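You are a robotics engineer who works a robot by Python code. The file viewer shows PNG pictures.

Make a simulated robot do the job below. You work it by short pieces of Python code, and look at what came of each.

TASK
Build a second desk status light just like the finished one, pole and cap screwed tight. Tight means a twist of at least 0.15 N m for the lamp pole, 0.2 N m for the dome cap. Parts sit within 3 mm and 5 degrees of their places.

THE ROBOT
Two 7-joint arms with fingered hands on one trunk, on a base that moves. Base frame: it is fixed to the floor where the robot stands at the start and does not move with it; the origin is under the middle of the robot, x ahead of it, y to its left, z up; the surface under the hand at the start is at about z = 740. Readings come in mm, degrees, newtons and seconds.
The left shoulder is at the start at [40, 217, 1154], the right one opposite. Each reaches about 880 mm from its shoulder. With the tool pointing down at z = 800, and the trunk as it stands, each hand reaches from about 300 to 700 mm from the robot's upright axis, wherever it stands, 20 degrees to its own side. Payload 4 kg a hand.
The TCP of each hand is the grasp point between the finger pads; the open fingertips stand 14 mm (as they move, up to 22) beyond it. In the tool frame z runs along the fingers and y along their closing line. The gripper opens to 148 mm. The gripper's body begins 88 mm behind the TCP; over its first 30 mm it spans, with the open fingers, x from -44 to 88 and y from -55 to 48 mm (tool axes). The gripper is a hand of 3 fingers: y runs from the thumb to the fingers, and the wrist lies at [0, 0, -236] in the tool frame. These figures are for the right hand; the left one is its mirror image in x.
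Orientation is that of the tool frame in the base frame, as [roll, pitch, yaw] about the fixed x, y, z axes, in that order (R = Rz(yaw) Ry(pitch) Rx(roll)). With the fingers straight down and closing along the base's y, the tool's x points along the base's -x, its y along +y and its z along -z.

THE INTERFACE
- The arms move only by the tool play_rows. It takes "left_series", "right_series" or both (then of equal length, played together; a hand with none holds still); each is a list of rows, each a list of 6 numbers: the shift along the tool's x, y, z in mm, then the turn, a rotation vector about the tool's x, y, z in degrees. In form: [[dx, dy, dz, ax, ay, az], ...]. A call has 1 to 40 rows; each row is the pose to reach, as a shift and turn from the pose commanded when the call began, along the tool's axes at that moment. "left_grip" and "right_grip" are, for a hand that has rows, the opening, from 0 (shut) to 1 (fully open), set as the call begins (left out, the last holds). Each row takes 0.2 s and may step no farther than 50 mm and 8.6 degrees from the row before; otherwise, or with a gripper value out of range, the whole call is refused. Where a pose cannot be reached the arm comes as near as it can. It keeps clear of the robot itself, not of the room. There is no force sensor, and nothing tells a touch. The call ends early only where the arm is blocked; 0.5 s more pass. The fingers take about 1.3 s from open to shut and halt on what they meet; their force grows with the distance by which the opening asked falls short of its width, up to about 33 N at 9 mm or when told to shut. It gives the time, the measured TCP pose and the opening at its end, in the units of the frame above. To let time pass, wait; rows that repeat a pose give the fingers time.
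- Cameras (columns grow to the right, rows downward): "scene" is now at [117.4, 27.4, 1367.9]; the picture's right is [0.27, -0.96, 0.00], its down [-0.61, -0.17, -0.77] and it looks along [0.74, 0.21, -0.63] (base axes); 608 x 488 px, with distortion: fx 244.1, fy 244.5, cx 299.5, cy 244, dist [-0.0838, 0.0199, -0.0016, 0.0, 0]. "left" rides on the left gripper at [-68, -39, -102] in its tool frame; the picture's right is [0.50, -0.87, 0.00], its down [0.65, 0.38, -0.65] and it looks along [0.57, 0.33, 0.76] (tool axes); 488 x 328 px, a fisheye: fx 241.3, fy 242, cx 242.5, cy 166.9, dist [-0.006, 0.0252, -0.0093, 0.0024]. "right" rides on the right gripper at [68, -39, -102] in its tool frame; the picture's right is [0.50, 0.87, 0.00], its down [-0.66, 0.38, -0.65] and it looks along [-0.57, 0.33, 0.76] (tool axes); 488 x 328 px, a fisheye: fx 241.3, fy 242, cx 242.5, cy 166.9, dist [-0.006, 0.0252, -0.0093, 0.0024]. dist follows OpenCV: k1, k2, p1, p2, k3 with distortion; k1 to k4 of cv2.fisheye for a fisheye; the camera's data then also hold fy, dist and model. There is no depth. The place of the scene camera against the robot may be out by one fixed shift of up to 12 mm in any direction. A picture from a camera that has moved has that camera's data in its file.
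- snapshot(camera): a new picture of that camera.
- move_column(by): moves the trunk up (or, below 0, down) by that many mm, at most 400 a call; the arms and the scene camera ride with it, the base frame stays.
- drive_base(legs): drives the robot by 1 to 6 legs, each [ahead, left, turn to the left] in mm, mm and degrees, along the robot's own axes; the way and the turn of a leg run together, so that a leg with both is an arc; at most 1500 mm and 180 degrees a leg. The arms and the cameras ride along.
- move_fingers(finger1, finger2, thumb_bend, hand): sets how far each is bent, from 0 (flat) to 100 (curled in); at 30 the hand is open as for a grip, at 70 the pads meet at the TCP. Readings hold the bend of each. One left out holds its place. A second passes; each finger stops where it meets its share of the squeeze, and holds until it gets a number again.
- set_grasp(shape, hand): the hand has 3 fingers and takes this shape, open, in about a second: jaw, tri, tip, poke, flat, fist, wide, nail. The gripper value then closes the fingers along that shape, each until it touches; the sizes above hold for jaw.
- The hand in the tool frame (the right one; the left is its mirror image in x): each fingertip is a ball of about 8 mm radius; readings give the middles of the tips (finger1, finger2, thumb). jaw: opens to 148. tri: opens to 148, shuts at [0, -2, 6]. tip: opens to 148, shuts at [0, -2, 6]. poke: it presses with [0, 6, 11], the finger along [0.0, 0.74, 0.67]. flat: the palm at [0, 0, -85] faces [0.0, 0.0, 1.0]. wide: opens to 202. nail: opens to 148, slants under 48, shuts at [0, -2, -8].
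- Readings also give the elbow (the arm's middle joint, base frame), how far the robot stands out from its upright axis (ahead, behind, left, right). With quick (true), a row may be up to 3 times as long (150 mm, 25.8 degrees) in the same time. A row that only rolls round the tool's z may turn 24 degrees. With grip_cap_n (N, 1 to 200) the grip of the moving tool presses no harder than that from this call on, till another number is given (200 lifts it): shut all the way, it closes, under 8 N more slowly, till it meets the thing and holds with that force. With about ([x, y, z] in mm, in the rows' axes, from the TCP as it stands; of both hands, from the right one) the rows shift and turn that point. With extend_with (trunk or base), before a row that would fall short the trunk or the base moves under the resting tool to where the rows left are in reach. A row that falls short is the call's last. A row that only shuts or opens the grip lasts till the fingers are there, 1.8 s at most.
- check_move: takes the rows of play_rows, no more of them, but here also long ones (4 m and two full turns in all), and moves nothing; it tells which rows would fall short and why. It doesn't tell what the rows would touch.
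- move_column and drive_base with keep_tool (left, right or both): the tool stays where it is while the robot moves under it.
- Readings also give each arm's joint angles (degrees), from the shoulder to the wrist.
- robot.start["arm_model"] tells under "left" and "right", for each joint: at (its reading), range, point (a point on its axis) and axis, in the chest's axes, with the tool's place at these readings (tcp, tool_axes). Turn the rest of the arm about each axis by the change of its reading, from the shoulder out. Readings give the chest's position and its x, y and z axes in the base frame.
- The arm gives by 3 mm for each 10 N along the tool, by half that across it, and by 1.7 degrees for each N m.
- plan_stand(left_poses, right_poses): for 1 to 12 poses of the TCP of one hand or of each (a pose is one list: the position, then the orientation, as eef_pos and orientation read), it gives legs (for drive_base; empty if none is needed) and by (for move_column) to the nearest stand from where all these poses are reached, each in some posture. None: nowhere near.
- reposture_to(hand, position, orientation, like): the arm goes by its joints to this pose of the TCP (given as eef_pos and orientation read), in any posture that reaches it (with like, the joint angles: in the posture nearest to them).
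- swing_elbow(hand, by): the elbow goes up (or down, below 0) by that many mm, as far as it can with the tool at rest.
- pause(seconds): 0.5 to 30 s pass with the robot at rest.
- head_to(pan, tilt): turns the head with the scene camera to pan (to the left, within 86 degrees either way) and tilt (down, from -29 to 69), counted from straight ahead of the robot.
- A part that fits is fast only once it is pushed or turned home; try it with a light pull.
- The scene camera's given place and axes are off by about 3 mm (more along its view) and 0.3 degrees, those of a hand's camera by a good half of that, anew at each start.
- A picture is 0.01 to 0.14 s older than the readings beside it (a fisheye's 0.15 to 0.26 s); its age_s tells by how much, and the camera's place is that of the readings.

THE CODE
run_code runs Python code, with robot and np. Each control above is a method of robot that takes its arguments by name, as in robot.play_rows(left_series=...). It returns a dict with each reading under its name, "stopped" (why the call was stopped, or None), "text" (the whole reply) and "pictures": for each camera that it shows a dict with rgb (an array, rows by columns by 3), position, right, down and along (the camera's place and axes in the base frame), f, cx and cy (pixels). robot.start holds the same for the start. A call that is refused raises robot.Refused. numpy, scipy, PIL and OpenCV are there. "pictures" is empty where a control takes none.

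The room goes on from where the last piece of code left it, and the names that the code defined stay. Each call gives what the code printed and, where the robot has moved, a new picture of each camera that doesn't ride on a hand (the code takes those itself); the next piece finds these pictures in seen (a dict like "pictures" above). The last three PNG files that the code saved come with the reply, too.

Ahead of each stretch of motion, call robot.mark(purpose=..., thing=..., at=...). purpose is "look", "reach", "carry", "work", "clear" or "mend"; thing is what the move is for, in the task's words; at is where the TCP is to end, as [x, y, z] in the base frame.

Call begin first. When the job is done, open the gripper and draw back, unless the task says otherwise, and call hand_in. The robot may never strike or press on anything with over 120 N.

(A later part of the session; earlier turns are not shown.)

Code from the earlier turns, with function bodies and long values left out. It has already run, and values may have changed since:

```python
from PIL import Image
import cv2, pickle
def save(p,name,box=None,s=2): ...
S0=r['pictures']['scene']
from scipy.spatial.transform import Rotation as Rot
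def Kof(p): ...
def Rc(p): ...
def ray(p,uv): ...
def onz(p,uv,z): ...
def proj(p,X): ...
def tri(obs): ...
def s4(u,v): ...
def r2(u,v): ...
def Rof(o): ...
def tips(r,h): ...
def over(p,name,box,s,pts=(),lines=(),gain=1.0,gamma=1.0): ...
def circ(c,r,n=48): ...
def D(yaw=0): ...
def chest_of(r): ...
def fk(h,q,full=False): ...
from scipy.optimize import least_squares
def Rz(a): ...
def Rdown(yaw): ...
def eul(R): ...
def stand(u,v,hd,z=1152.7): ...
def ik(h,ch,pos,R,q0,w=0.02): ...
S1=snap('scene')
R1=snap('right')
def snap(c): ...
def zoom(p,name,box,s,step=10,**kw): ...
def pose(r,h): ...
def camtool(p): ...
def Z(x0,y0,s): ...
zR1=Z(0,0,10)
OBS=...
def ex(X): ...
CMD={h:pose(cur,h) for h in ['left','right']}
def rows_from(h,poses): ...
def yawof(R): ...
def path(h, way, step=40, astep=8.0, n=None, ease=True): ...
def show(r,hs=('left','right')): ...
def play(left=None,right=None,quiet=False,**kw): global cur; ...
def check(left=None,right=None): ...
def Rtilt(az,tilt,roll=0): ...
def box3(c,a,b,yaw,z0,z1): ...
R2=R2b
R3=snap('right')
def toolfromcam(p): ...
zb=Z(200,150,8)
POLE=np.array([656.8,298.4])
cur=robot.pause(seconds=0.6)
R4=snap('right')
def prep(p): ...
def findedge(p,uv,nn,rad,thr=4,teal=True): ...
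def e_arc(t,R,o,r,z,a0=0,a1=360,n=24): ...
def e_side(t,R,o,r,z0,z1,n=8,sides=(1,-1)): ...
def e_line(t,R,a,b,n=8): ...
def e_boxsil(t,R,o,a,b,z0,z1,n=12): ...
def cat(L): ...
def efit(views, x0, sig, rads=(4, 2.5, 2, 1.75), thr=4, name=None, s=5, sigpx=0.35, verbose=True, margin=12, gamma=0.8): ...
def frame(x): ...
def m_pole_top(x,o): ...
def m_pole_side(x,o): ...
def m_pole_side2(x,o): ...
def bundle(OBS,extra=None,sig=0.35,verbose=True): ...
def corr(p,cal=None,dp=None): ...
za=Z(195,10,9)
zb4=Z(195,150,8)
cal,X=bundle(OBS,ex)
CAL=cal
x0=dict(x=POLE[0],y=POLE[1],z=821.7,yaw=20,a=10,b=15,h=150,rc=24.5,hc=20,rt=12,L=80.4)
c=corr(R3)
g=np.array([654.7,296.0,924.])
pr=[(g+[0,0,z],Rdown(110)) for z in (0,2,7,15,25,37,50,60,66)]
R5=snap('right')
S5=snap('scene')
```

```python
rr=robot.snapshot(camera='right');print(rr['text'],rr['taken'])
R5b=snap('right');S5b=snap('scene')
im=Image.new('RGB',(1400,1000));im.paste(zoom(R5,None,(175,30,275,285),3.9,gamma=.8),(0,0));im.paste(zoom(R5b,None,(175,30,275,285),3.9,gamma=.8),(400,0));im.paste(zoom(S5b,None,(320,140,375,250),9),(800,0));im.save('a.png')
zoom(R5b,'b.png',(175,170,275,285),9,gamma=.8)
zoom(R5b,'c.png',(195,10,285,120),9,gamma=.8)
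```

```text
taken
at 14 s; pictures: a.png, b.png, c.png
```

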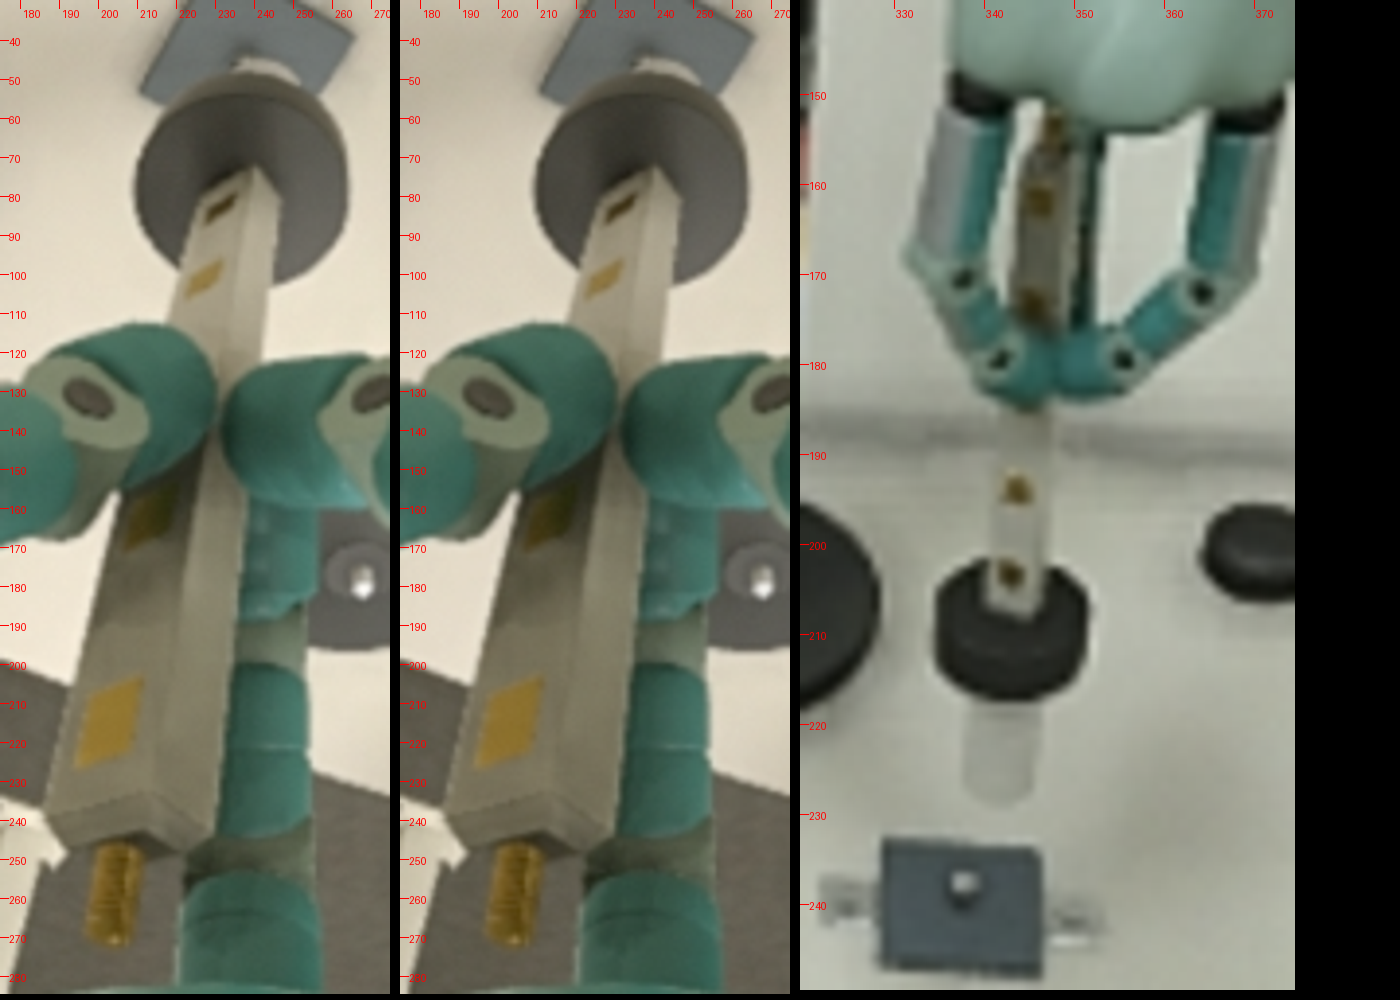

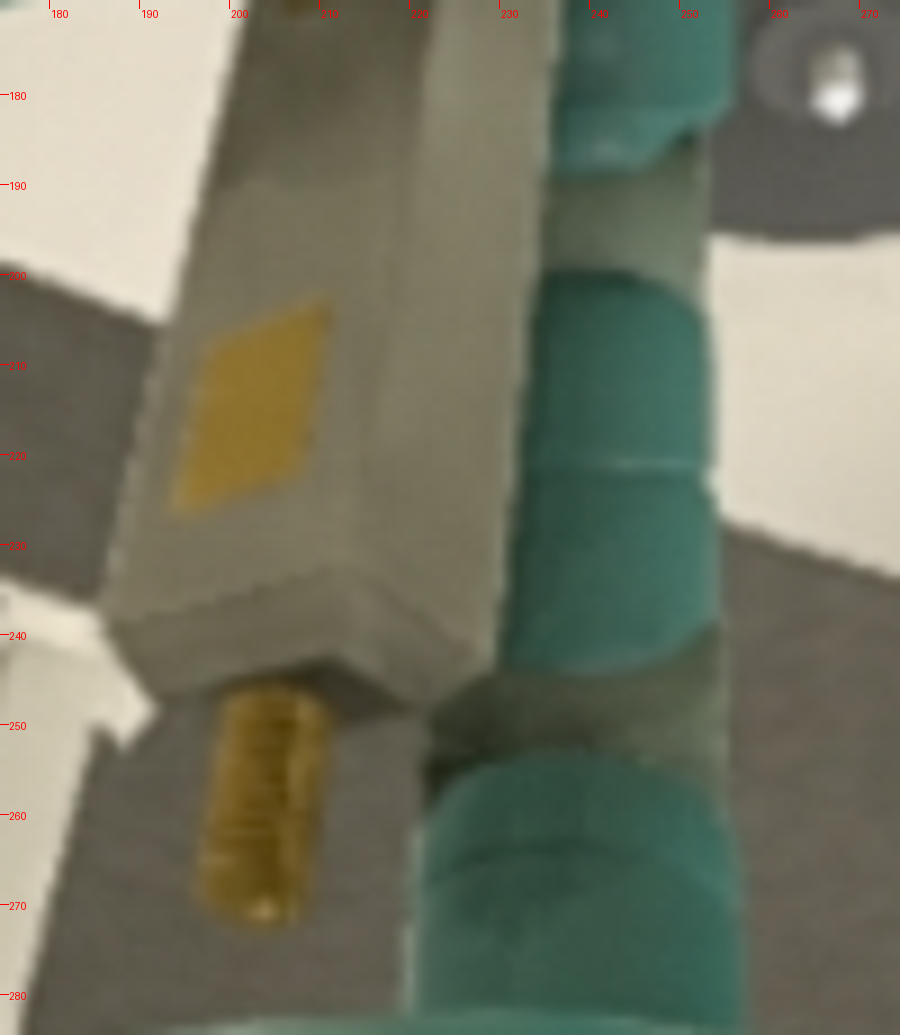

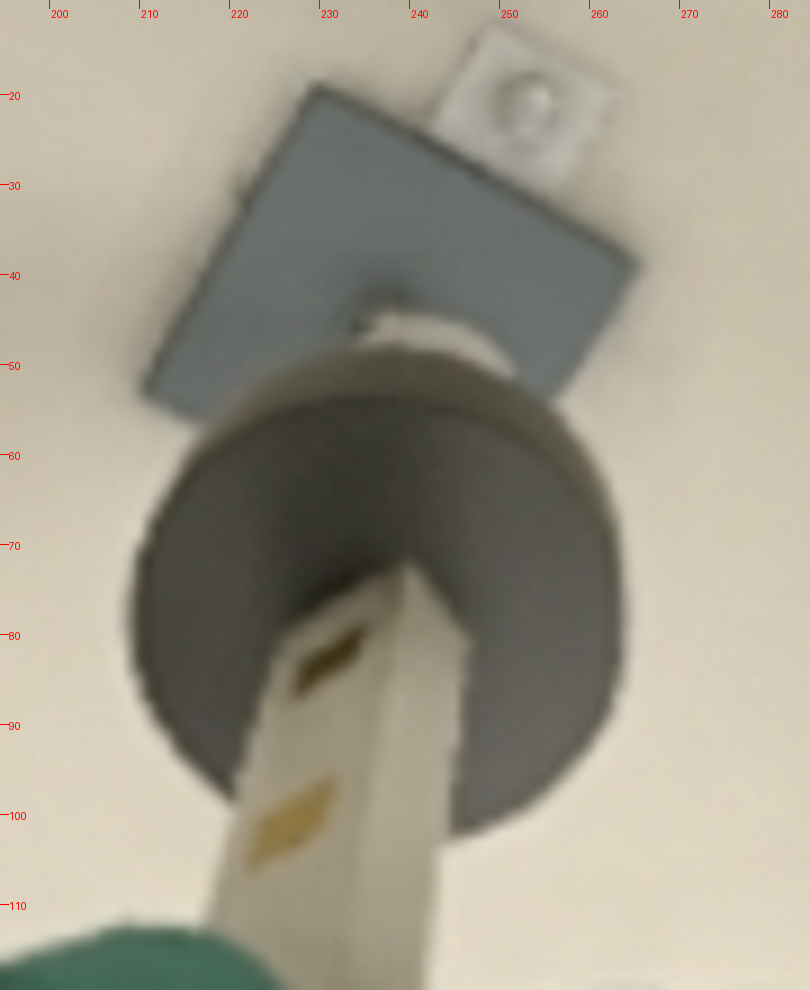

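```python
R5,S5=R5b,S5b
za=Z(195,10,9);zb5=Z(175,170,9);zs=Z(320,140,9)
OBS['D'].append((R5,za(317,83)));OBS['A'].append((R5,za(644,265)));OBS['C'].append((R5,za(138,394)));OBS['br'].append((R5,za(525,106)))
OBS['stud'].append((R5,zb5(838,103)));OBS['green'].append((R5,r2(913.5,58)));OBS['grey'].append((R5,r2(732,300)))
OBS['A'].append((S5,zs(242,974)));OBS['B'].append((S5,zs(79,967)));OBS['C'].append((S5,zs(81,838)));OBS['D'].append((S5,zs(241,850)))
OBS['peg']=[(S5,zs(165,880))]; pegobs=OBS.pop('peg')
cal,X=bundle(OBS,ex,verbose=False); CAL=cal; print(cal,np.mean([X[k] for k in 'ABCD'],0),X['stud'],X['L1'],X['top'])
def PM(d):
    a,b=d['a']/2,d['b']/2
    M={'top':[0,0,d['top']]}
    for i in range(5): M['L%d'%(i+1)]=[a,0,d['l1']+32*i]; M['M%d'%(i+1)]=[-a,0,d['l1']+32*i]
    for k,(sx,sy) in {'pp':(1,1),'pm':(1,-1),'mm':(-1,-1),'mp':(-1,1)}.items(): M['s'+k]=[sx*a,sy*b,d['h']]; M['b'+k]=[sx*a,sy*b,0]
    return {k:np.array(v,float) for k,v in M.items()}
up=[(R3,'spp',zb(84,642)),(R3,'spm',zb(222,495)),(R3,'smm',zb(419,562)),(R3,'top',zb(238,838)),(R3,'L5',zb(163,410)),(R3,'L1',za(326,657)),(R3,'L2',za(309,805)),(R3,'bpm',za(375,543)),(R3,'bmm',za(463,589)),
    (R1,'M1',zR1(153,540)),(R1,'bmp',zR1(262,540)),(R1,'bmm',zR1(200,467)),(R2,'top',Z(210,5,9)(325,926)),(R2,'smm',Z(210,5,9)(416,824)),(R2,'spp',Z(210,5,9)(232,906))]
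up+=[(p,'M%d'%i,uv) for i in range(1,6) for p,uv in OBS['L%d'%i] if p is not R1]
now=[(R5,'L5',zb5(253,408)),(R5,'spp',zb5(99,627)),(R5,'spm',zb5(339,565)),(R5,'smm',zb5(496,658)),(R5,'top',zb5(252,905)),(R5,'L1',za(329,661)),(R5,'L2',za(292,822)),(R5,'bpm',za(410,561)),(R5,'bmm',za(472,640)),(R5,'bpp',za(283,635)),
     (S5,'M1',zs(211,574)),(S5,'M2',zs(216,490)),(S5,'M4',zs(232,307)),(S5,'M5',zs(239,202))]
def res(v):
    d=dict(zip(['a','b','l1','h','top'],v[:5])); M=PM(d); o=[]
    for obs,f in [(up,dict(x=v[5],y=v[6],z=v[7],yaw=v[8])),(now,dict(zip(['x','y','z','rx','ry','yaw'],v[9:])))]:
        t,R=frame(f); o+=[proj(corr(p),t+R@M[k])-uv for p,k,uv in obs]
    return np.concatenate(o)
so=least_squares(res,[10,15,16,153,166,657,298,821,20,655,296,886,0,0,0],loss='soft_l1',f_scale=.7); print(so.x); print(so.fun.reshape(-1,2).round(1).T)
PD=dict(zip(['a','b','l1','h','top'],so.x[:5])); PZ0=so.x[7]; LEN=PZ0-X['A'][2]
t,R=frame(dict(zip(['x','y','z','rx','ry','yaw'],so.x[9:]))); print('bottom',t-R[:,2]*LEN,'len',LEN)
tt,TR=CMD['right']; print('in tool: collar',TR.T@(t-tt),'axis',TR.T@R[:,2]*100,'at tips',TR.T@(t+R[:,2]*(tt[2]-4-t[2])-tt))
print('peg',[onz(corr(S5),pegobs[0][1],z) for z in (745,750,755)])
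```

```text
{'scene': array([ 1.72,  0.25, -0.9 , -0.05,  0.01,  0.24, -0.62, -2.12,  4.79]), 'right': array([ 1.41, -0.13,  0.28, -0.17,  0.24, -0.02]), 'left': array([-0.,  0., -0., -0., -0., -0.])} [657.34 298.4  741.25] [443.46 406.42 773.16] [652.66 296.82 837.51] [657.39 298.45 987.74]
[ 10.21  14.67  16.3  154.25 166.83 657.59 298.27 821.01  18.79 656.83 297.86 887.24  -4.4    0.23  -5.15]
[[-0.2  0.4 -0.2 -0.1 -0.1 -0.   0.2 -0.6 -0.6 -0.1 -0.3  0.1  0.1  0.4 -0.3  0.  -0.1 -0.   0.1  0.  -0.1  0.2 -0.  -0.4  0.1  0.1  0.1  0.1 -0.2 -0.1  0.6 -0.3  0.
   0.2 -0.  -0.2 -0.5  0.4  0.1  0.3  0.1  0.2]
 [ 0.6 -0.4  0.1 -0.1  0.6  0.4 -0.2  0.1  0.6 -0.1 -0.6  0.  -0.3 -0.2 -1.1 -0.   0.  -0.3  0.3  0.1 -0.5  0.3  0.1 -0.4  0.4 -0.   0.3  0.1 -0.   0.2 -1.1  0.4  0.2
   0.2  0.3 -0.3 -0.2 -0.   0.4  0.4  0.1  0.3]]
bottom [656.5  291.73 807.7 ] len 79.77832259515901
in tool: collar [ -1.02  -2.63 102.76] axis [ -7.07  -3.01 -99.7 ] at tips [-8.   -5.6   4.29]
peg [array([666.62, 300.5 , 745.  ]), array([662.23, 299.55, 750.  ]), array([657.84, 298.6 , 755.  ])]
at 14 s; pictures: none, as the robot has not moved
```

```python
PIN=(TR.T@(t-tt),TR.T@R)   # pole frame in the tool frame
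def m_base(x,o):
    t,R=frame(x); return cat([e_arc(t,R,o,x['R'],x['h1'],100,260,24),e_arc(t,R,o,x['R'],0,-70,70,20)])
def m_base2(x,o):
    t,R=frame(x); return cat([m_base(x,o),e_arc(t,R,o,x['R'],x['h1'],-40,40,10),e_arc(t,R,o,x['r2'],x['h2'],-130,130,20)])
def m_base1(x,o):
    t,R=frame(x); return cat([m_base(x,o),e_arc(t,R,o,x['r2'],x['h2'],-180,180,20)])
BX=efit([(R1,m_base1),(R2,m_base2),(R3,m_base2),(S1,m_base),(S0,m_base)],dict(x=443.5,y=406.4,z=738.5,R=66,h1=10,r2=18,h2=24),dict(x=2,y=2,z=2,R=3,h1=4,r2=3,h2=4),name='a.png',thr=2,rads=(3,2,1.75,1.75),s=2.5,gamma=.7)
```

```text
{'x': (443.38, 0.08), 'y': (406.54, 0.1), 'z': (738.55, 0.32), 'R': (67.24, 0.1), 'h1': (14.03, 0.42), 'r2': (18.07, 0.12), 'h2': (22.57, 0.39)} n [59, 74, 63, 44, 44] med px 0.15
at 14 s; pictures: none, as the robot has not moved
```

```python
BASE=np.array([443.4,406.5]); RL=Rtilt(-40,45); fL=Rz(-40)@[1,0,0]
HOLD=np.r_[BASE,770.6]-51*fL
P1=HOLD-110*RL[:,2]+[0,0,50]
q,e,el=ik('left',chest_of(cur),P1,RL,(47,24,-65,92,-123,65,-52));print(P1,q,e,el)
robot.mark(purpose='reach',thing='base',at=list(map(float,HOLD)))
cur=robot.reposture_to(hand='left',position=list(map(float,P1)),orientation=list(map(float,eul(RL))),like=list(map(float,q)))
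CMD['left']=(P1,RL); show(cur); print(cur['right_fingertips'])
L2=snap('left');R6=snap('right')
over(corr(L2),'a.png',None,2,lines=[circ([*BASE,752.5],67.2),circ([*BASE,773.2],5)]);over(R6,'b.png',None,2)
```

```text
[344.75 489.28 898.38] [  56.49   37.29  -58.94  108.85 -115.22   76.75  -47.83] 0.00917303927110711 [-50.68 641.3  999.14]
t 23.9 stopped None chest z 1153.9
  left [344.2 488.7 898.1] err [-0.55 -0.58 -0.28] rot err [ 0.17 -0.27  0.2 ] yaw 49.9 w 148.0 q [57.3, 38.0, -60.1, 110.3, -115.0, 75.4, -46.1] el [-55.1, 643.1, 1003.2]
  right [655.6 295.2 990.1] err [ 0.9 -0.8  0.1] rot err [-0.09 -0.03  0.2 ] yaw 110.2 w 12.6 q [111.1, 46.3, -111.7, 83.7, -107.6, 103.5, 27.2] el [572.5, 25.2, 1245.2]
[[3.2, 2.5, 4.0], [-8.5, 2.4, 4.9], [-0.5, -14.9, 4.0]]
at 24 s; pictures: scene, a.png, b.png
```

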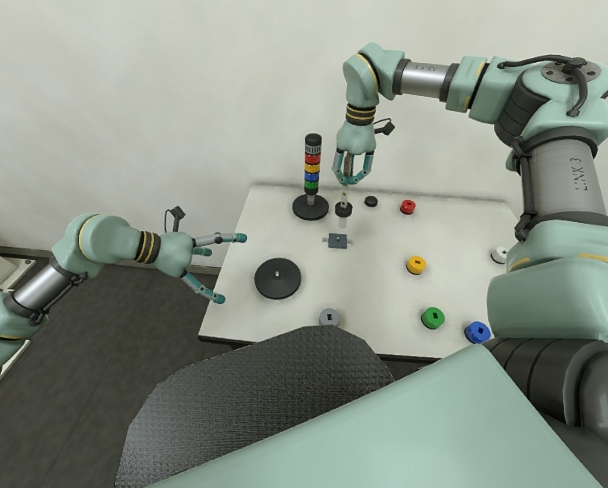

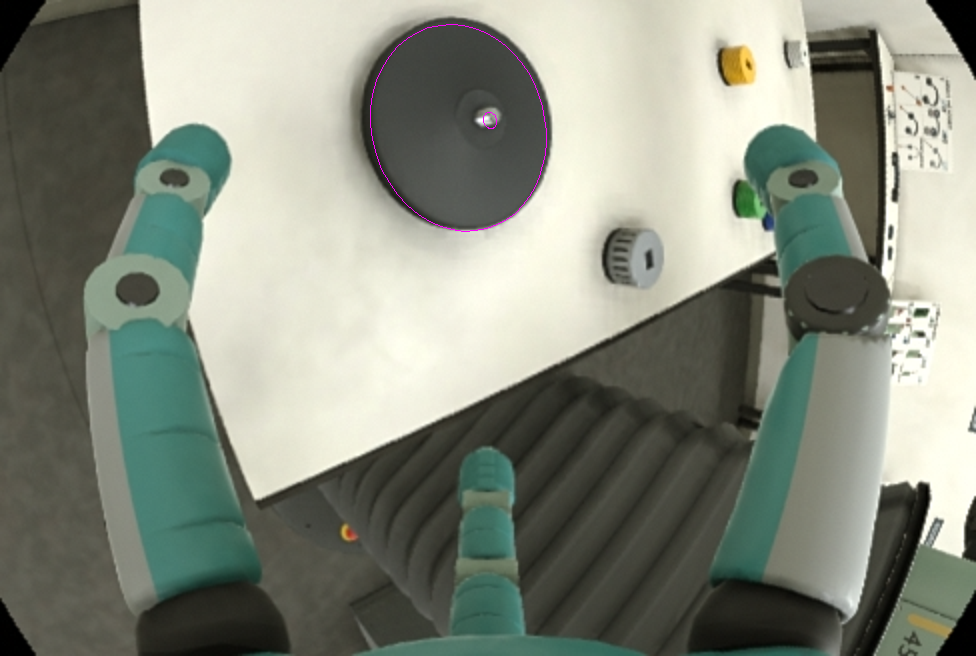

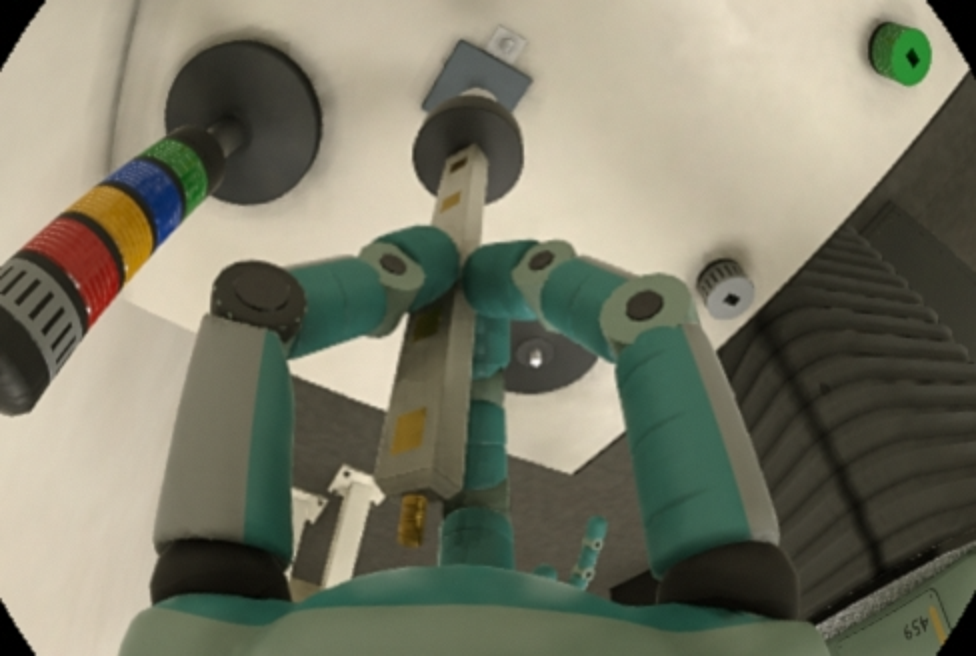

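```python
def mount(h):
    s=1 if h=='right' else -1
    th=np.radians(40.85); hz=np.array([-s*np.cos(np.radians(30)),np.sin(np.radians(30)),0])
    al=hz*np.sin(th)+np.array([0,0,np.cos(th)]); rt=np.array([.5,s*np.cos(np.radians(30)),0]); dn=np.cross(al,rt)
    return np.array([s*67.55,-39,-102.]),np.c_[rt,dn,al]
def atpose(p,T):
    # the picture with its camera put by the mount on tool pose T
    m,M=mount(p['cam']); t,R=T; A=R@M
    q={k:v for k,v in prep(p).items() if k!='dp'}; q.update(position=t+R@m,right=A[:,0],down=A[:,1],along=A[:,2])
    q=corr(q); q['fixed']=True; return q
T0=(np.zeros(3),Rdown(0))
def m_pole_hand(x,o):
    t,R=frame(x); return cat([e_boxsil(t,R,o,PD['a'],PD['b'],25,PD['h']-4,24),e_arc(t,R,o,24.8,0,85,140,10),e_arc(t,R,o,24.8,0,-140,-85,10),e_arc(t,R,o,24.8,0,-50,50,10),e_arc(t,R,o,24.8,-19,-45,45,10),
        e_side(t,R,o,2.5,PD['top']-7,PD['top']-2,3),e_arc(t,R,o,2.5,PD['top']-.3,150,210,3)])
def tox(t,R):
    z=R[:,2]; rv=np.cross([0,0,1],z); rv=rv/np.linalg.norm(rv)*np.arccos(z[2]); Y=Rot.from_rotvec(rv).as_matrix().T@R
    return dict(x=t[0],y=t[1],z=t[2],rx=np.degrees(rv[0]),ry=np.degrees(rv[1]),yaw=np.degrees(np.arctan2(Y[1,0],Y[0,0])))
def ledblobs(p):
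    a=p['rgb'].astype(float); m=((a[...,0]-a[...,2])>0.45*a[...,0])&(a[...,0]>a[...,1]*1.05)&(a[...,0]>50)
    n,lab,stt,cen=cv2.connectedComponentsWithStats(m.astype(np.uint8)); return [(c,s[4]) for c,s in zip(cen[1:],stt[1:]) if s[4]>12]
def inhand(p,PIN,name=None,zs=.5):
    c=atpose(p,T0); x=tox(T0[1]@PIN[0],T0[1]@PIN[1])
    x=efit([(c,m_pole_hand)],x,dict(x=3,y=3,z=zs,rx=2,ry=2,yaw=4),name=name,rads=(7,5,3,2,1.75),thr=3)
    t,R=frame(x); return (T0[1].T@t,T0[1].T@R)
a=inhand(R5,PIN); PIN=inhand(R6,a,'p.png'); print(PIN[0],PIN[1][:,2]*100)
def toolfor(bottom,pyaw,PIN=None):
    PIN=PIN or globals()['PIN']; Rp=Rz(pyaw); R=Rp@PIN[1].T; return (np.array(bottom,float)+[0,0,LEN]-R@PIN[0],R)
tt,TR=CMD['right']; tp=tt+TR@PIN[0]; Rp=TR@PIN[1]; b0=tp-Rp[:,2]*LEN; y0=tox(tp,Rp)['yaw']; print(b0,y0)
way=[toolfor(b0+(np.r_[BASE,b0[2]]-b0)*min(1,k*1.15)-[0,0,16]*np.array(max(0,(k-.7)/.3)),y0+k*225) for k in np.linspace(.1,1,10)]
pr=path('right',way,astep=8.3); print(len(pr)); 
pl=path('left',[(HOLD-25*RL[:,2]+[0,0,12],RL),(HOLD+[0,0,4],RL),(HOLD-[0,0,3.5],RL)],step=12,n=len(pr)); print(len(pl))
check(left=pl,right=pr)
ch=chest_of(cur); q=cur['right_joint angles']
for t,R in pr: q,e,el=ik('right',ch,t,R,q)
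print(q,e,el,pr[-1][0])
```

```text
{'x': (0.14, 0.19), 'y': (-3.72, 0.11), 'z': (-103.13, 0.34), 'rx': (1.74, 0.09), 'ry': (3.69, 0.24), 'yaw': (-114.45, 1.98)} n [73] med px 0.21
{'x': (0.67, 0.17), 'y': (-6.38, 0.1), 'z': (-103.16, 0.3), 'rx': (0.62, 0.08), 'ry': (3.28, 0.22), 'yaw': (-115.82, 2.17)} n [73] med px 0.18
[ -0.67  -6.38 103.16] [ -5.73  -1.08 -99.83]
[661.21 294.22 807.19] -5.8238157197668246
30
30
right hand would fall short: row 24, 25, 26, 27, 28 (row 24: joint 5, 7 at its end (1 is at the shoulder); short by 2.0 mm and 31.0 degrees; another posture of the arm reaches the last pose; with extend_with the robot looks for a place from which the rows are in reach)
left fingertips at the last pose, as now bent (base frame): [[431.0, 510.0, 734.0], [340.0, 401.0, 734.0], [452.0, 399.0, 821.0]]
right fingertips at the last pose, as now bent (base frame): [[439.0, 418.0, 972.0], [450.0, 414.0, 971.0], [435.0, 401.0, 971.0]]
[ 112.87   20.93 -113.22   98.97  -98.98   90.94 -155.08] 0.02165535524316624 [ 523.9   170.71 1279.48] [440.6  416.07 973.85]
at 24 s; pictures: scene, p.png
```

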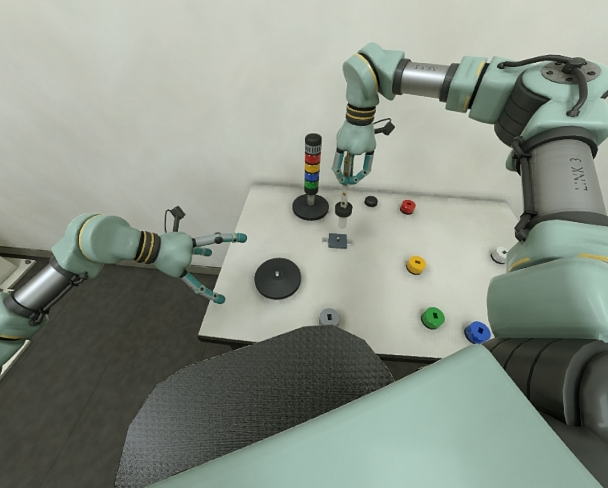

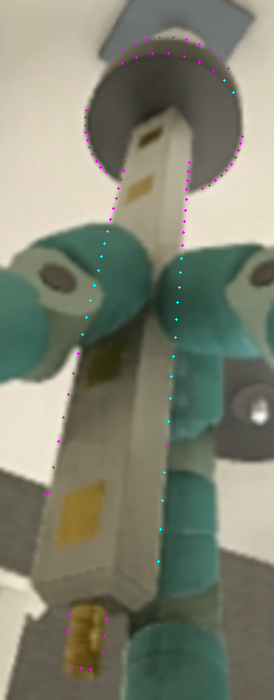

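```python
def carry(tot):
    way=[toolfor(b0+(np.r_[BASE,b0[2]]-b0)*min(1,k*1.15)-[0,0,16]*np.array(max(0,(k-.7)/.3)),y0+k*tot) for k in np.linspace(.1,1,10)]
    return path('right',way,astep=8.3)
for tot in (150,170,190,205):
    pr=carry(tot); print(tot,len(pr)); check(right=pr)
ch=chest_of(cur); q=cur['right_joint angles']
for i,(t,R) in enumerate(carry(225)):
    q,e,el=ik('right',ch,t,R,q)
    if i%4==0: print(i,q,el)
```

```text
150 21
every row is in reach
right fingertips at the last pose, as now bent (base frame): [[455.0, 413.0, 972.0], [454.0, 402.0, 971.0], [437.0, 413.0, 971.0]]
170 23
every row is in reach
right fingertips at the last pose, as now bent (base frame): [[451.0, 416.0, 972.0], [454.0, 405.0, 971.0], [435.0, 410.0, 971.0]]
190 25
right hand would fall short: row 23, 24, 25 (row 23: joint 5, 7 at its end (1 is at the shoulder); short by 2.0 mm and 37.0 degrees; another posture of the arm reaches the last pose; with extend_with the robot looks for a place from which the rows are in reach)
right fingertips at the last pose, as now bent (base frame): [[447.0, 418.0, 972.0], [454.0, 409.0, 971.0], [434.0, 407.0, 971.0]]
205 27
right hand would fall short: row 23, 24, 25, 26, 27 (row 23: joint 5, 7 at its end (1 is at the shoulder); short by 3.0 mm and 37.0 degrees; another posture of the arm reaches the last pose; with extend_with the robot looks for a place from which the rows are in reach)
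right fingertips at the last pose, as now bent (base frame): [[444.0, 418.0, 972.0], [452.0, 411.0, 971.0], [434.0, 404.0, 971.0]]
0 [ 110.57   46.01 -111.4    83.63 -107.    102.6    24.18] [ 575.69   25.33 1239.7 ]
4 [ 111.12   46.72 -111.17   88.44 -103.73   99.86   -2.11] [ 575.51   20.38 1241.21]
8 [ 111.59   42.64 -112.03   89.76 -101.46   99.37  -28.87] [ 571.85   44.92 1249.13]
12 [ 112.02   37.82 -112.64   90.97  -99.82   98.86  -55.01] [ 565.3    73.78 1257.62]
16 [ 112.42   32.47 -112.86   92.31  -98.73   98.05  -80.27] [ 555.13  105.32 1266.27]
20 [ 112.83   26.96 -112.63   94.    -98.11   96.72 -104.61] [ 541.48  136.9  1274.47]
24 [ 112.54   21.87 -112.29   96.19  -98.29   94.09 -127.99] [ 527.16  166.12 1277.34]
28 [ 112.84   20.9  -113.1    98.75  -98.93   91.24 -152.61] [ 523.81  170.96 1279.38]
at 24 s; pictures: scene
```

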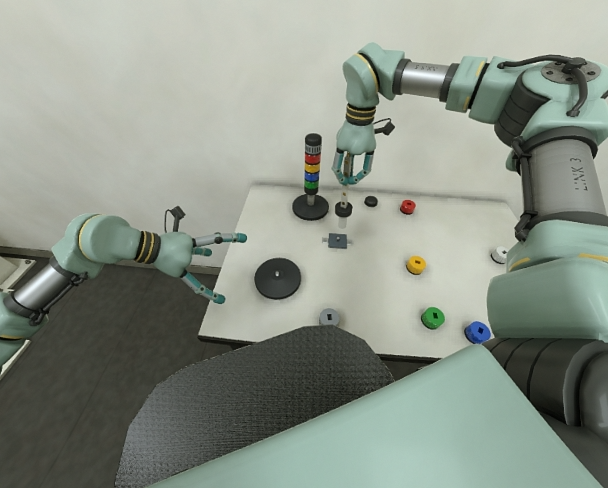

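```python
def rows_from(h,poses):
    t0,R0_=CMD[h]; out=[]; prev=np.zeros(3)
    for t,R in poses:
        v=Rot.from_matrix(R0_.T@R).as_rotvec(degrees=True); n=np.linalg.norm(v)
        if n>1e-6:
            c=[v*(1+k*360/n) for k in (-1,0,1)]; v=min(c,key=lambda w:np.linalg.norm(w-prev))
        prev=v; out.append(list(map(float,np.r_[R0_.T@(t-t0),v])))
    return out
pr=carry(225); check(left=pl,right=pr); print(np.array(rows_from('right',pr))[-8:])
```

```text
every row is in reach
left fingertips at the last pose, as now bent (base frame): [[431.0, 510.0, 734.0], [340.0, 401.0, 734.0], [452.0, 399.0, 821.0]]
right fingertips at the last pose, as now bent (base frame): [[439.0, 418.0, 972.0], [450.0, 414.0, 971.0], [435.0, 401.0, 971.0]]
[[-165.77  137.64    4.76   -5.06   -1.08 -177.19]
 [-173.12  144.42    6.7    -5.35   -0.77 -185.08]
 [-180.37  151.13    8.57   -5.65   -0.41 -192.96]
 [-184.78  155.84   10.44   -5.96   -0.03 -200.84]
 [-185.63  157.96   12.31   -6.28    0.4  -208.72]
 [-186.08  159.44   14.18   -6.6     0.88 -216.6 ]
 [-186.14  160.01   15.49   -6.83    1.25 -222.11]
 [-186.06  160.12   16.15   -6.95    1.45 -224.87]]
at 24 s; pictures: scene
```

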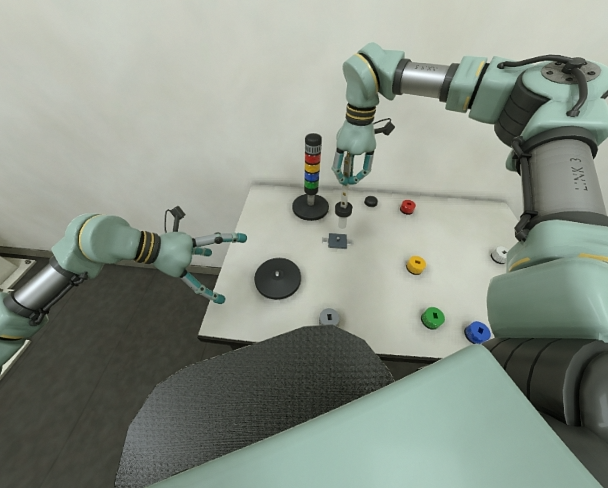

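```python
robot.mark(purpose='carry',thing='lamp pole',at=[441,416,974])
play(left=pl,right=pr,left_grip=0.0)
print(cur['right_fingertips'],cur['left_fingertips'])
L3=snap('left');R7=snap('right');S7=snap('scene')
over(corr(L3),'a.png',None,2,lines=[circ([*BASE,752.5],67.2),circ([*BASE,773.2],5),circ([*BASE,791.2],12)]);over(R7,'b.png',None,2)
zoom(corr(S7),'c.png',(215,180,325,310),7,lines=[circ([*BASE,752.5],67.2)])
```

```text
t 31.4 stopped None chest z 1152.2
  left [403.5 439.8 773.9] err [-0.83  0.52  6.8 ] rot err [-0.31 -0.52 -0.1 ] yaw 49.8 w 0.1 q [48.2, 25.3, -66.5, 95.2, -122.3, 63.8, -49.1] el [-4.1, 591.3, 934.8]
  right [441.4 415.3 974.1] err [ 0.8  -0.77  0.25] rot err [-0.12 -0.07 -0.12] yaw -25.1 w 12.7 q [113.4, 21.7, -113.1, 100.0, -99.0, 91.2, -154.9] el [524.2, 163.0, 1280.3]
[[3.2, 0.9, 1.9], [-8.5, 2.4, 4.9], [-0.5, -14.9, 4.0]] [[-5.6, 2.8, 6.5], [5.0, 2.1, 6.4], [-0.2, -6.1, 5.6]]
at 31 s; pictures: scene, a.png, b.png, c.png
```

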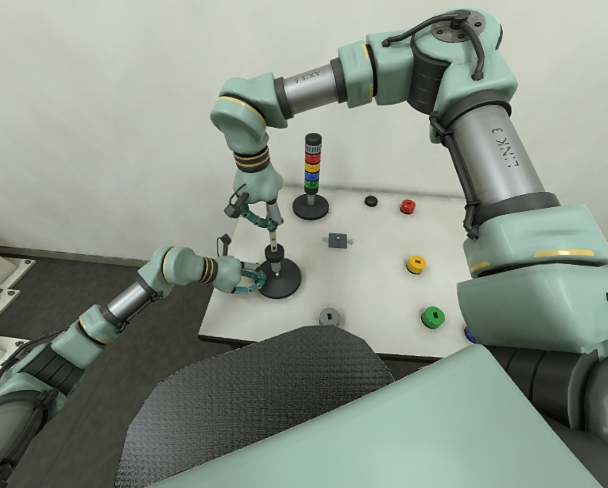

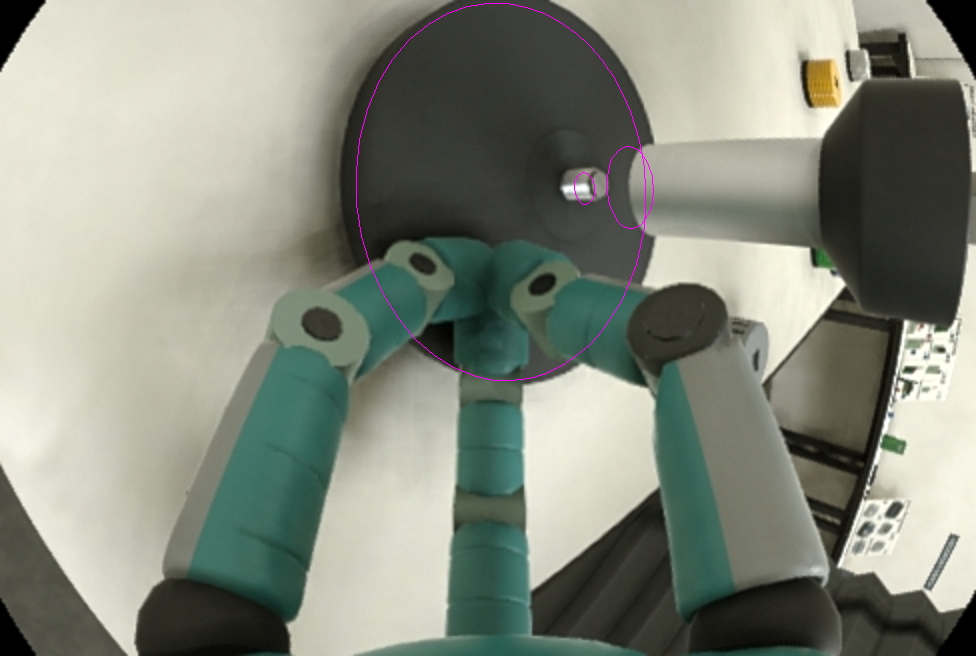

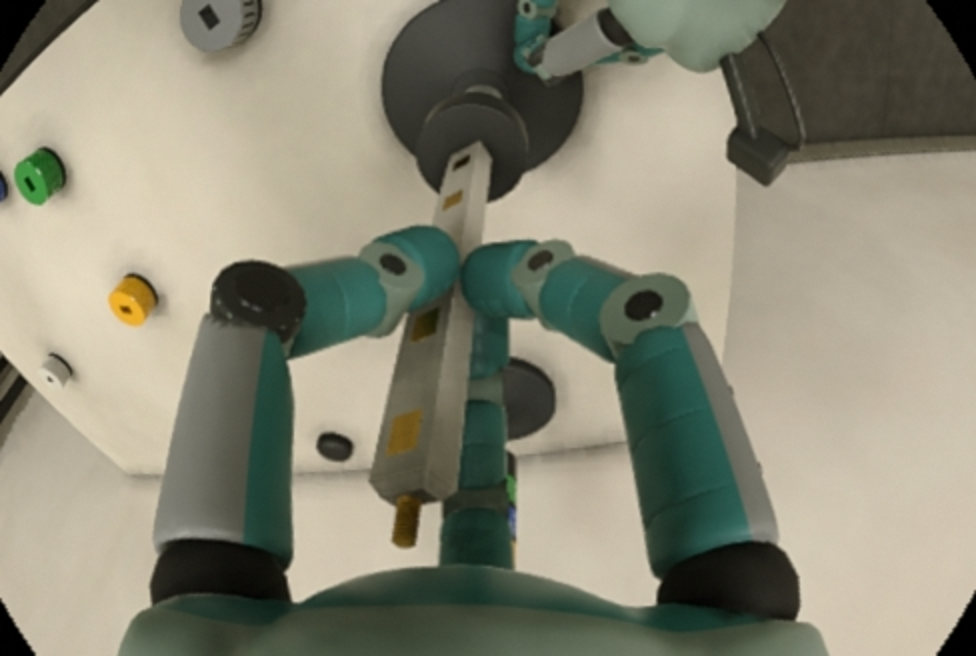

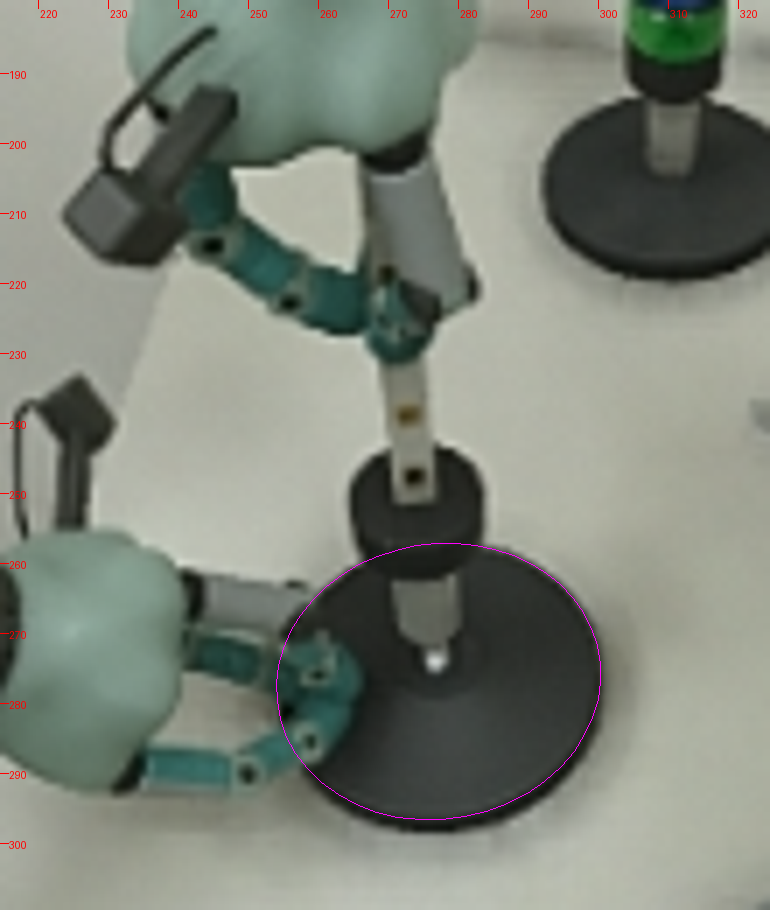

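```python
def sub(x,pre): return {k[len(pre):]:v for k,v in x.items() if k.startswith(pre)}
def shifted(m,i,teal=True):
    def f(x,o):
        d=np.array([x['o%d%s'%(i,k)] for k in 'xyz']); P,T=m(x,o+d); return P-d,T
    f.teal=teal; return f
def offs(n,s=1.0):
    return {'o%d%s'%(i,k):0. for i in range(n) for k in 'xyz'},{'o%d%s'%(i,k):(s if np.isscalar(s) else s[i]) for i in range(n) for k in 'xyz'}
def mL(x,o):
    t,R=frame(sub(x,'b')); tp,Rp=frame(sub(x,'p'))
    return cat([e_arc(t,R,o,67.2,0,-70,25,14),e_arc(t,R,o,67.2,14,100,165,8),e_arc(t,R,o,67.2,14,195,260,8),e_side(t,R,o,x['rs'],25,31,4),e_arc(t,R,o,x['rs'],22.6,-60,60,6),e_arc(t,R,o,x['rs']-.3,x['hs'],130,230,6),
        e_side(tp,Rp,o,x['rt'],-74,-32,12),e_arc(tp,Rp,o,x['rt'],-x['L'],-65,65,10),e_side(tp,Rp,o,24.8,-16,-3,4),e_arc(tp,Rp,o,24.8,0,130,230,8)])
def mR(x,o):
    t,R=frame(sub(x,'b')); return cat([e_arc(t,R,o,67.2,14,-140,-80,10),e_arc(t,R,o,67.2,14,80,140,10),e_arc(t,R,o,67.2,0,-65,-30,5),m_pole_hand(sub(x,'p'),o)])
def mS(x,o):
    t,R=frame(sub(x,'b')); tp,Rp=frame(sub(x,'p'))
    return cat([e_arc(t,R,o,67.2,0,-45,75,16),e_arc(t,R,o,67.2,14,95,160,10),e_arc(t,R,o,67.2,14,210,240,5),e_side(tp,Rp,o,x['rt'],-74,-55,5),e_arc(tp,Rp,o,24.8,0,95,140,6),e_arc(tp,Rp,o,24.8,0,-140,-95,6),e_side(tp,Rp,o,24.8,-12,-2,3),e_side(t,R,o,x['rs'],27,31,2)])
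PIN=inhand(R7,PIN); print(PIN[0],PIN[1][:,2]*100)
def pole_now(): 
    tt,TR=CMD['right']; return tt+TR@PIN[0],TR@PIN[1]
def fitplace(Lp,Rp_,Sp,oL=(0,0,0),name='p.png',rads=(6,4,3,2,1.75),free=True,ML=None):
    o0,os_=offs(3,[1.5,.8,.8]); o0.update(o0x=oL[0],o0y=oL[1],o0z=oL[2])
    x0={**{'p'+k:v for k,v in tox(*pole_now()).items()},'bx':BASE[0],'by':BASE[1],'bz':738.55,**DIM,**o0}
    sg={**dict(px=3,py=3,pz=2,prx=1,pry=1,pyaw=3,bx=1,by=1),**os_}
    if free: sg.update(rs=1,hs=2,rt=1,L=3)
    x=efit([(Lp,shifted(ML or mL,0)),(Rp_,shifted(mR,1)),(Sp,shifted(mS,2))],x0,sg,name=name,rads=rads,thr=3,s=3,gamma=.7)
    tp,Rp=frame(sub(x,'p')); bt=tp-Rp[:,2]*x['L']; print('bottom',bt,'rel stud top',bt-[x['bx'],x['by'],x['bz']+x['hs']],'axis',Rp[:,2]*100)
    return x
DIM=dict(rs=5,hs=34.6,rt=12.1,L=79.8)
xf=fitplace(L3,R7,S7,oL=(0,0,-3))
```

```text
{'x': (-1.35, 0.13), 'y': (-5.67, 0.1), 'z': (-102.65, 0.29), 'rx': (0.76, 0.09), 'ry': (5.42, 0.25), 'yaw': (-121.43, 3.66)} n [68] med px 0.13
[  1.35  -5.67 102.65] [ -9.44  -1.33 -99.54]
{'px': (442.26, 0.8), 'py': (407.17, 0.54), 'pz': (871.25, 0.41), 'prx': (0.75, 0.05), 'pry': (0.94, 0.11), 'pyaw': (-141.71, 2.04), 'bx': (443.61, 0.79), 'by': (406.48, 0.54), 'rs': (4.76, 0.09), 'hs': (33.94, 0.21), 'rt': (12.36, 0.04), 'L': (85.63, 0.52), 'o0x': (-0.59, 0.8), 'o0y': (-2.72, 0.55), 'o0z': (-8.22, 0.18), 'o1x': (1.03, 0.8), 'o1y': (-0.04, 0.54), 'o1z': (-1.65, 0.4), 'o2x': (-1.14, 0.91), 'o2y': (0.49, 0.58), 'o2z': (0.16, 0.73)} n [73, 92, 62] med px 0.15
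bottom [440.86 408.28 785.65] rel stud top [-2.75  1.81 13.16] axis [ 1.64 -1.31 99.98]
at 31 s; pictures: p.png
```

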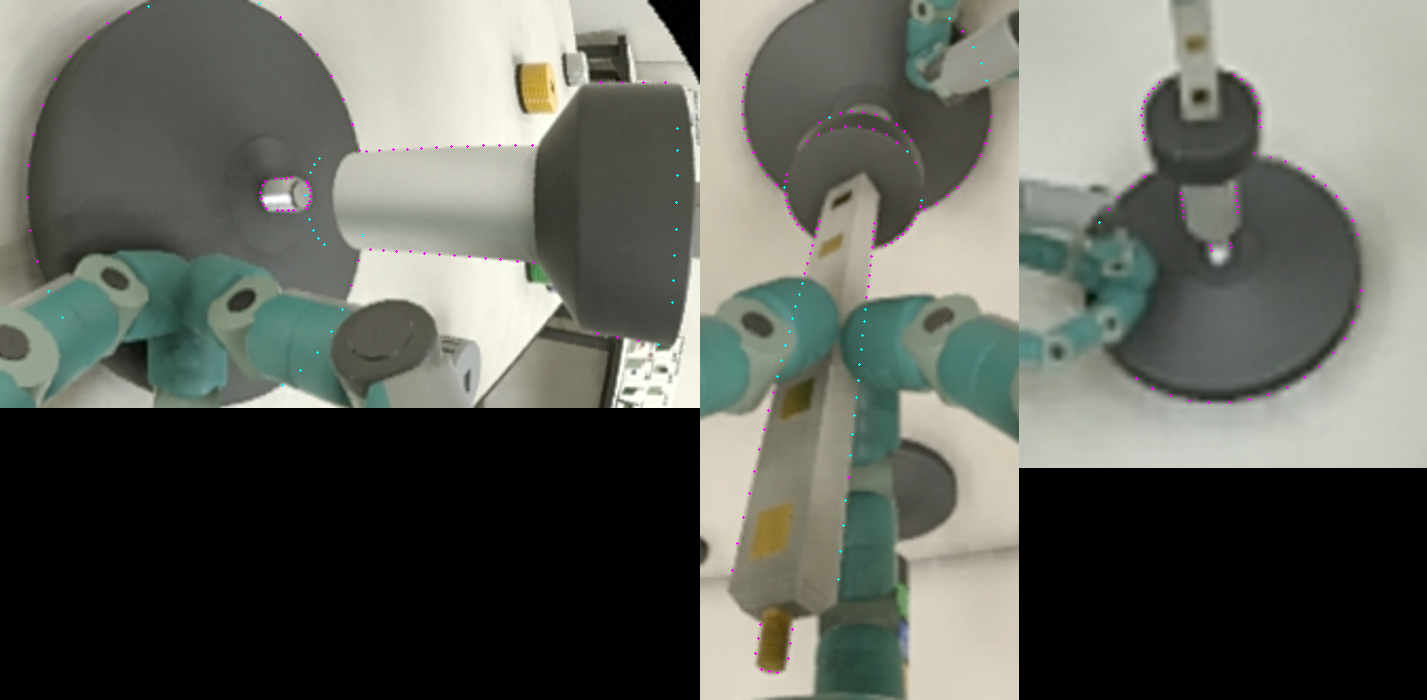

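```python
def mLb(x,o):
    t,R=frame(sub(x,'b'))
    return cat([e_arc(t,R,o,67.2,0,-70,70,24),e_arc(t,R,o,67.2,14,100,260,24),e_side(t,R,o,4.8,25,31,4),e_arc(t,R,o,4.8,22.6,-60,60,6),e_arc(t,R,o,4.5,34,130,230,6)])
for p,o in [(L2,-2),(L3,-8)]:
    x=efit([(p,shifted(mLb,0))],dict(bx=443.4,by=406.5,bz=738.55,o0x=0,o0y=-1,o0z=o),dict(o0x=5,o0y=5,o0z=8),name='p.png',rads=(5,3,2,1.75))
    d=np.array([x['o0x'],x['o0y'],x['o0z']]); print(d,'in cam',Rc(p).T@d, toolfromcam(p)[0], np.array(eul(toolfromcam(p)[1])),np.array(eul(RL)))
print(CMD['left'][0],cur['left_eef_pos'])
def mL(x,o):
    t,R=frame(sub(x,'b')); tp,Rp=frame(sub(x,'p'))
    return cat([e_arc(t,R,o,67.2,0,-70,25,14),e_arc(t,R,o,67.2,14,100,165,8),e_arc(t,R,o,67.2,14,195,260,8),e_side(t,R,o,x['rs'],25,31,4),e_arc(t,R,o,x['rs'],22.6,-60,60,6),e_arc(t,R,o,x['rs']-.3,x['hs'],130,230,6),
        e_side(tp,Rp,o,x['rt'],-74,-32,12),e_arc(tp,Rp,o,x['rt']-.3,-x['L'],-65,65,10),e_side(tp,Rp,o,24.8,-16,-3,4),e_arc(tp,Rp,o,24.5,0,-50,50,8)])
DIM=dict(rs=4.8,hs=34,rt=12.3,L=78)
xf=fitplace(L3,R7,S7,oL=(0,-2,-7),name='q.png')
over(corr(L3),'a.png',(250,30,488,200),4,gamma=.7)
```

```text
{'o0x': (-1.05, 0.13), 'o0y': (-3.96, 0.18), 'o0z': (-8.46, 0.28)} n [68] med px 0.08
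[-1.05 -3.96 -8.46] in cam [-2.27 -0.45  9.11] [344.8  490.68 898.9 ] [-134.79    0.14 -129.83] [-135.    0. -130.]
{'o0x': (-0.8, 0.08), 'o0y': (-2.72, 0.09), 'o0z': (-8.18, 0.13)} n [50] med px 0.16
[-0.8  -2.72 -8.18] in cam [-3.05 -0.64  8.07] [403.76 440.29 773.91] [-134.42    0.2  -130.05] [-135.    0. -130.]
[404.33 439.28 767.1 ] [403.5, 439.8, 773.9]
{'px': (442.25, 0.8), 'py': (407.11, 0.51), 'pz': (871.28, 0.18), 'prx': (0.75, 0.05), 'pry': (0.92, 0.1), 'pyaw': (-141.49, 1.98), 'bx': (443.62, 0.79), 'by': (406.43, 0.51), 'rs': (4.76, 0.09), 'hs': (33.95, 0.2), 'rt': (12.37, 0.04), 'L': (77.86, 0.18), 'o0x': (-0.59, 0.79), 'o0y': (-2.77, 0.52), 'o0z': (-8.21, 0.17), 'o1x': (1.03, 0.8), 'o1y': (-0.09, 0.51), 'o1z': (-1.65, 0.22), 'o2x': (-1.14, 0.91), 'o2y': (0.45, 0.55), 'o2z': (0.15, 0.72)} n [89, 92, 62] med px 0.14
bottom [441.   408.13 793.44] rel stud top [-2.61  1.7  20.94] axis [ 1.6  -1.3  99.98]
at 31 s; pictures: p.png, q.png, a.png
```

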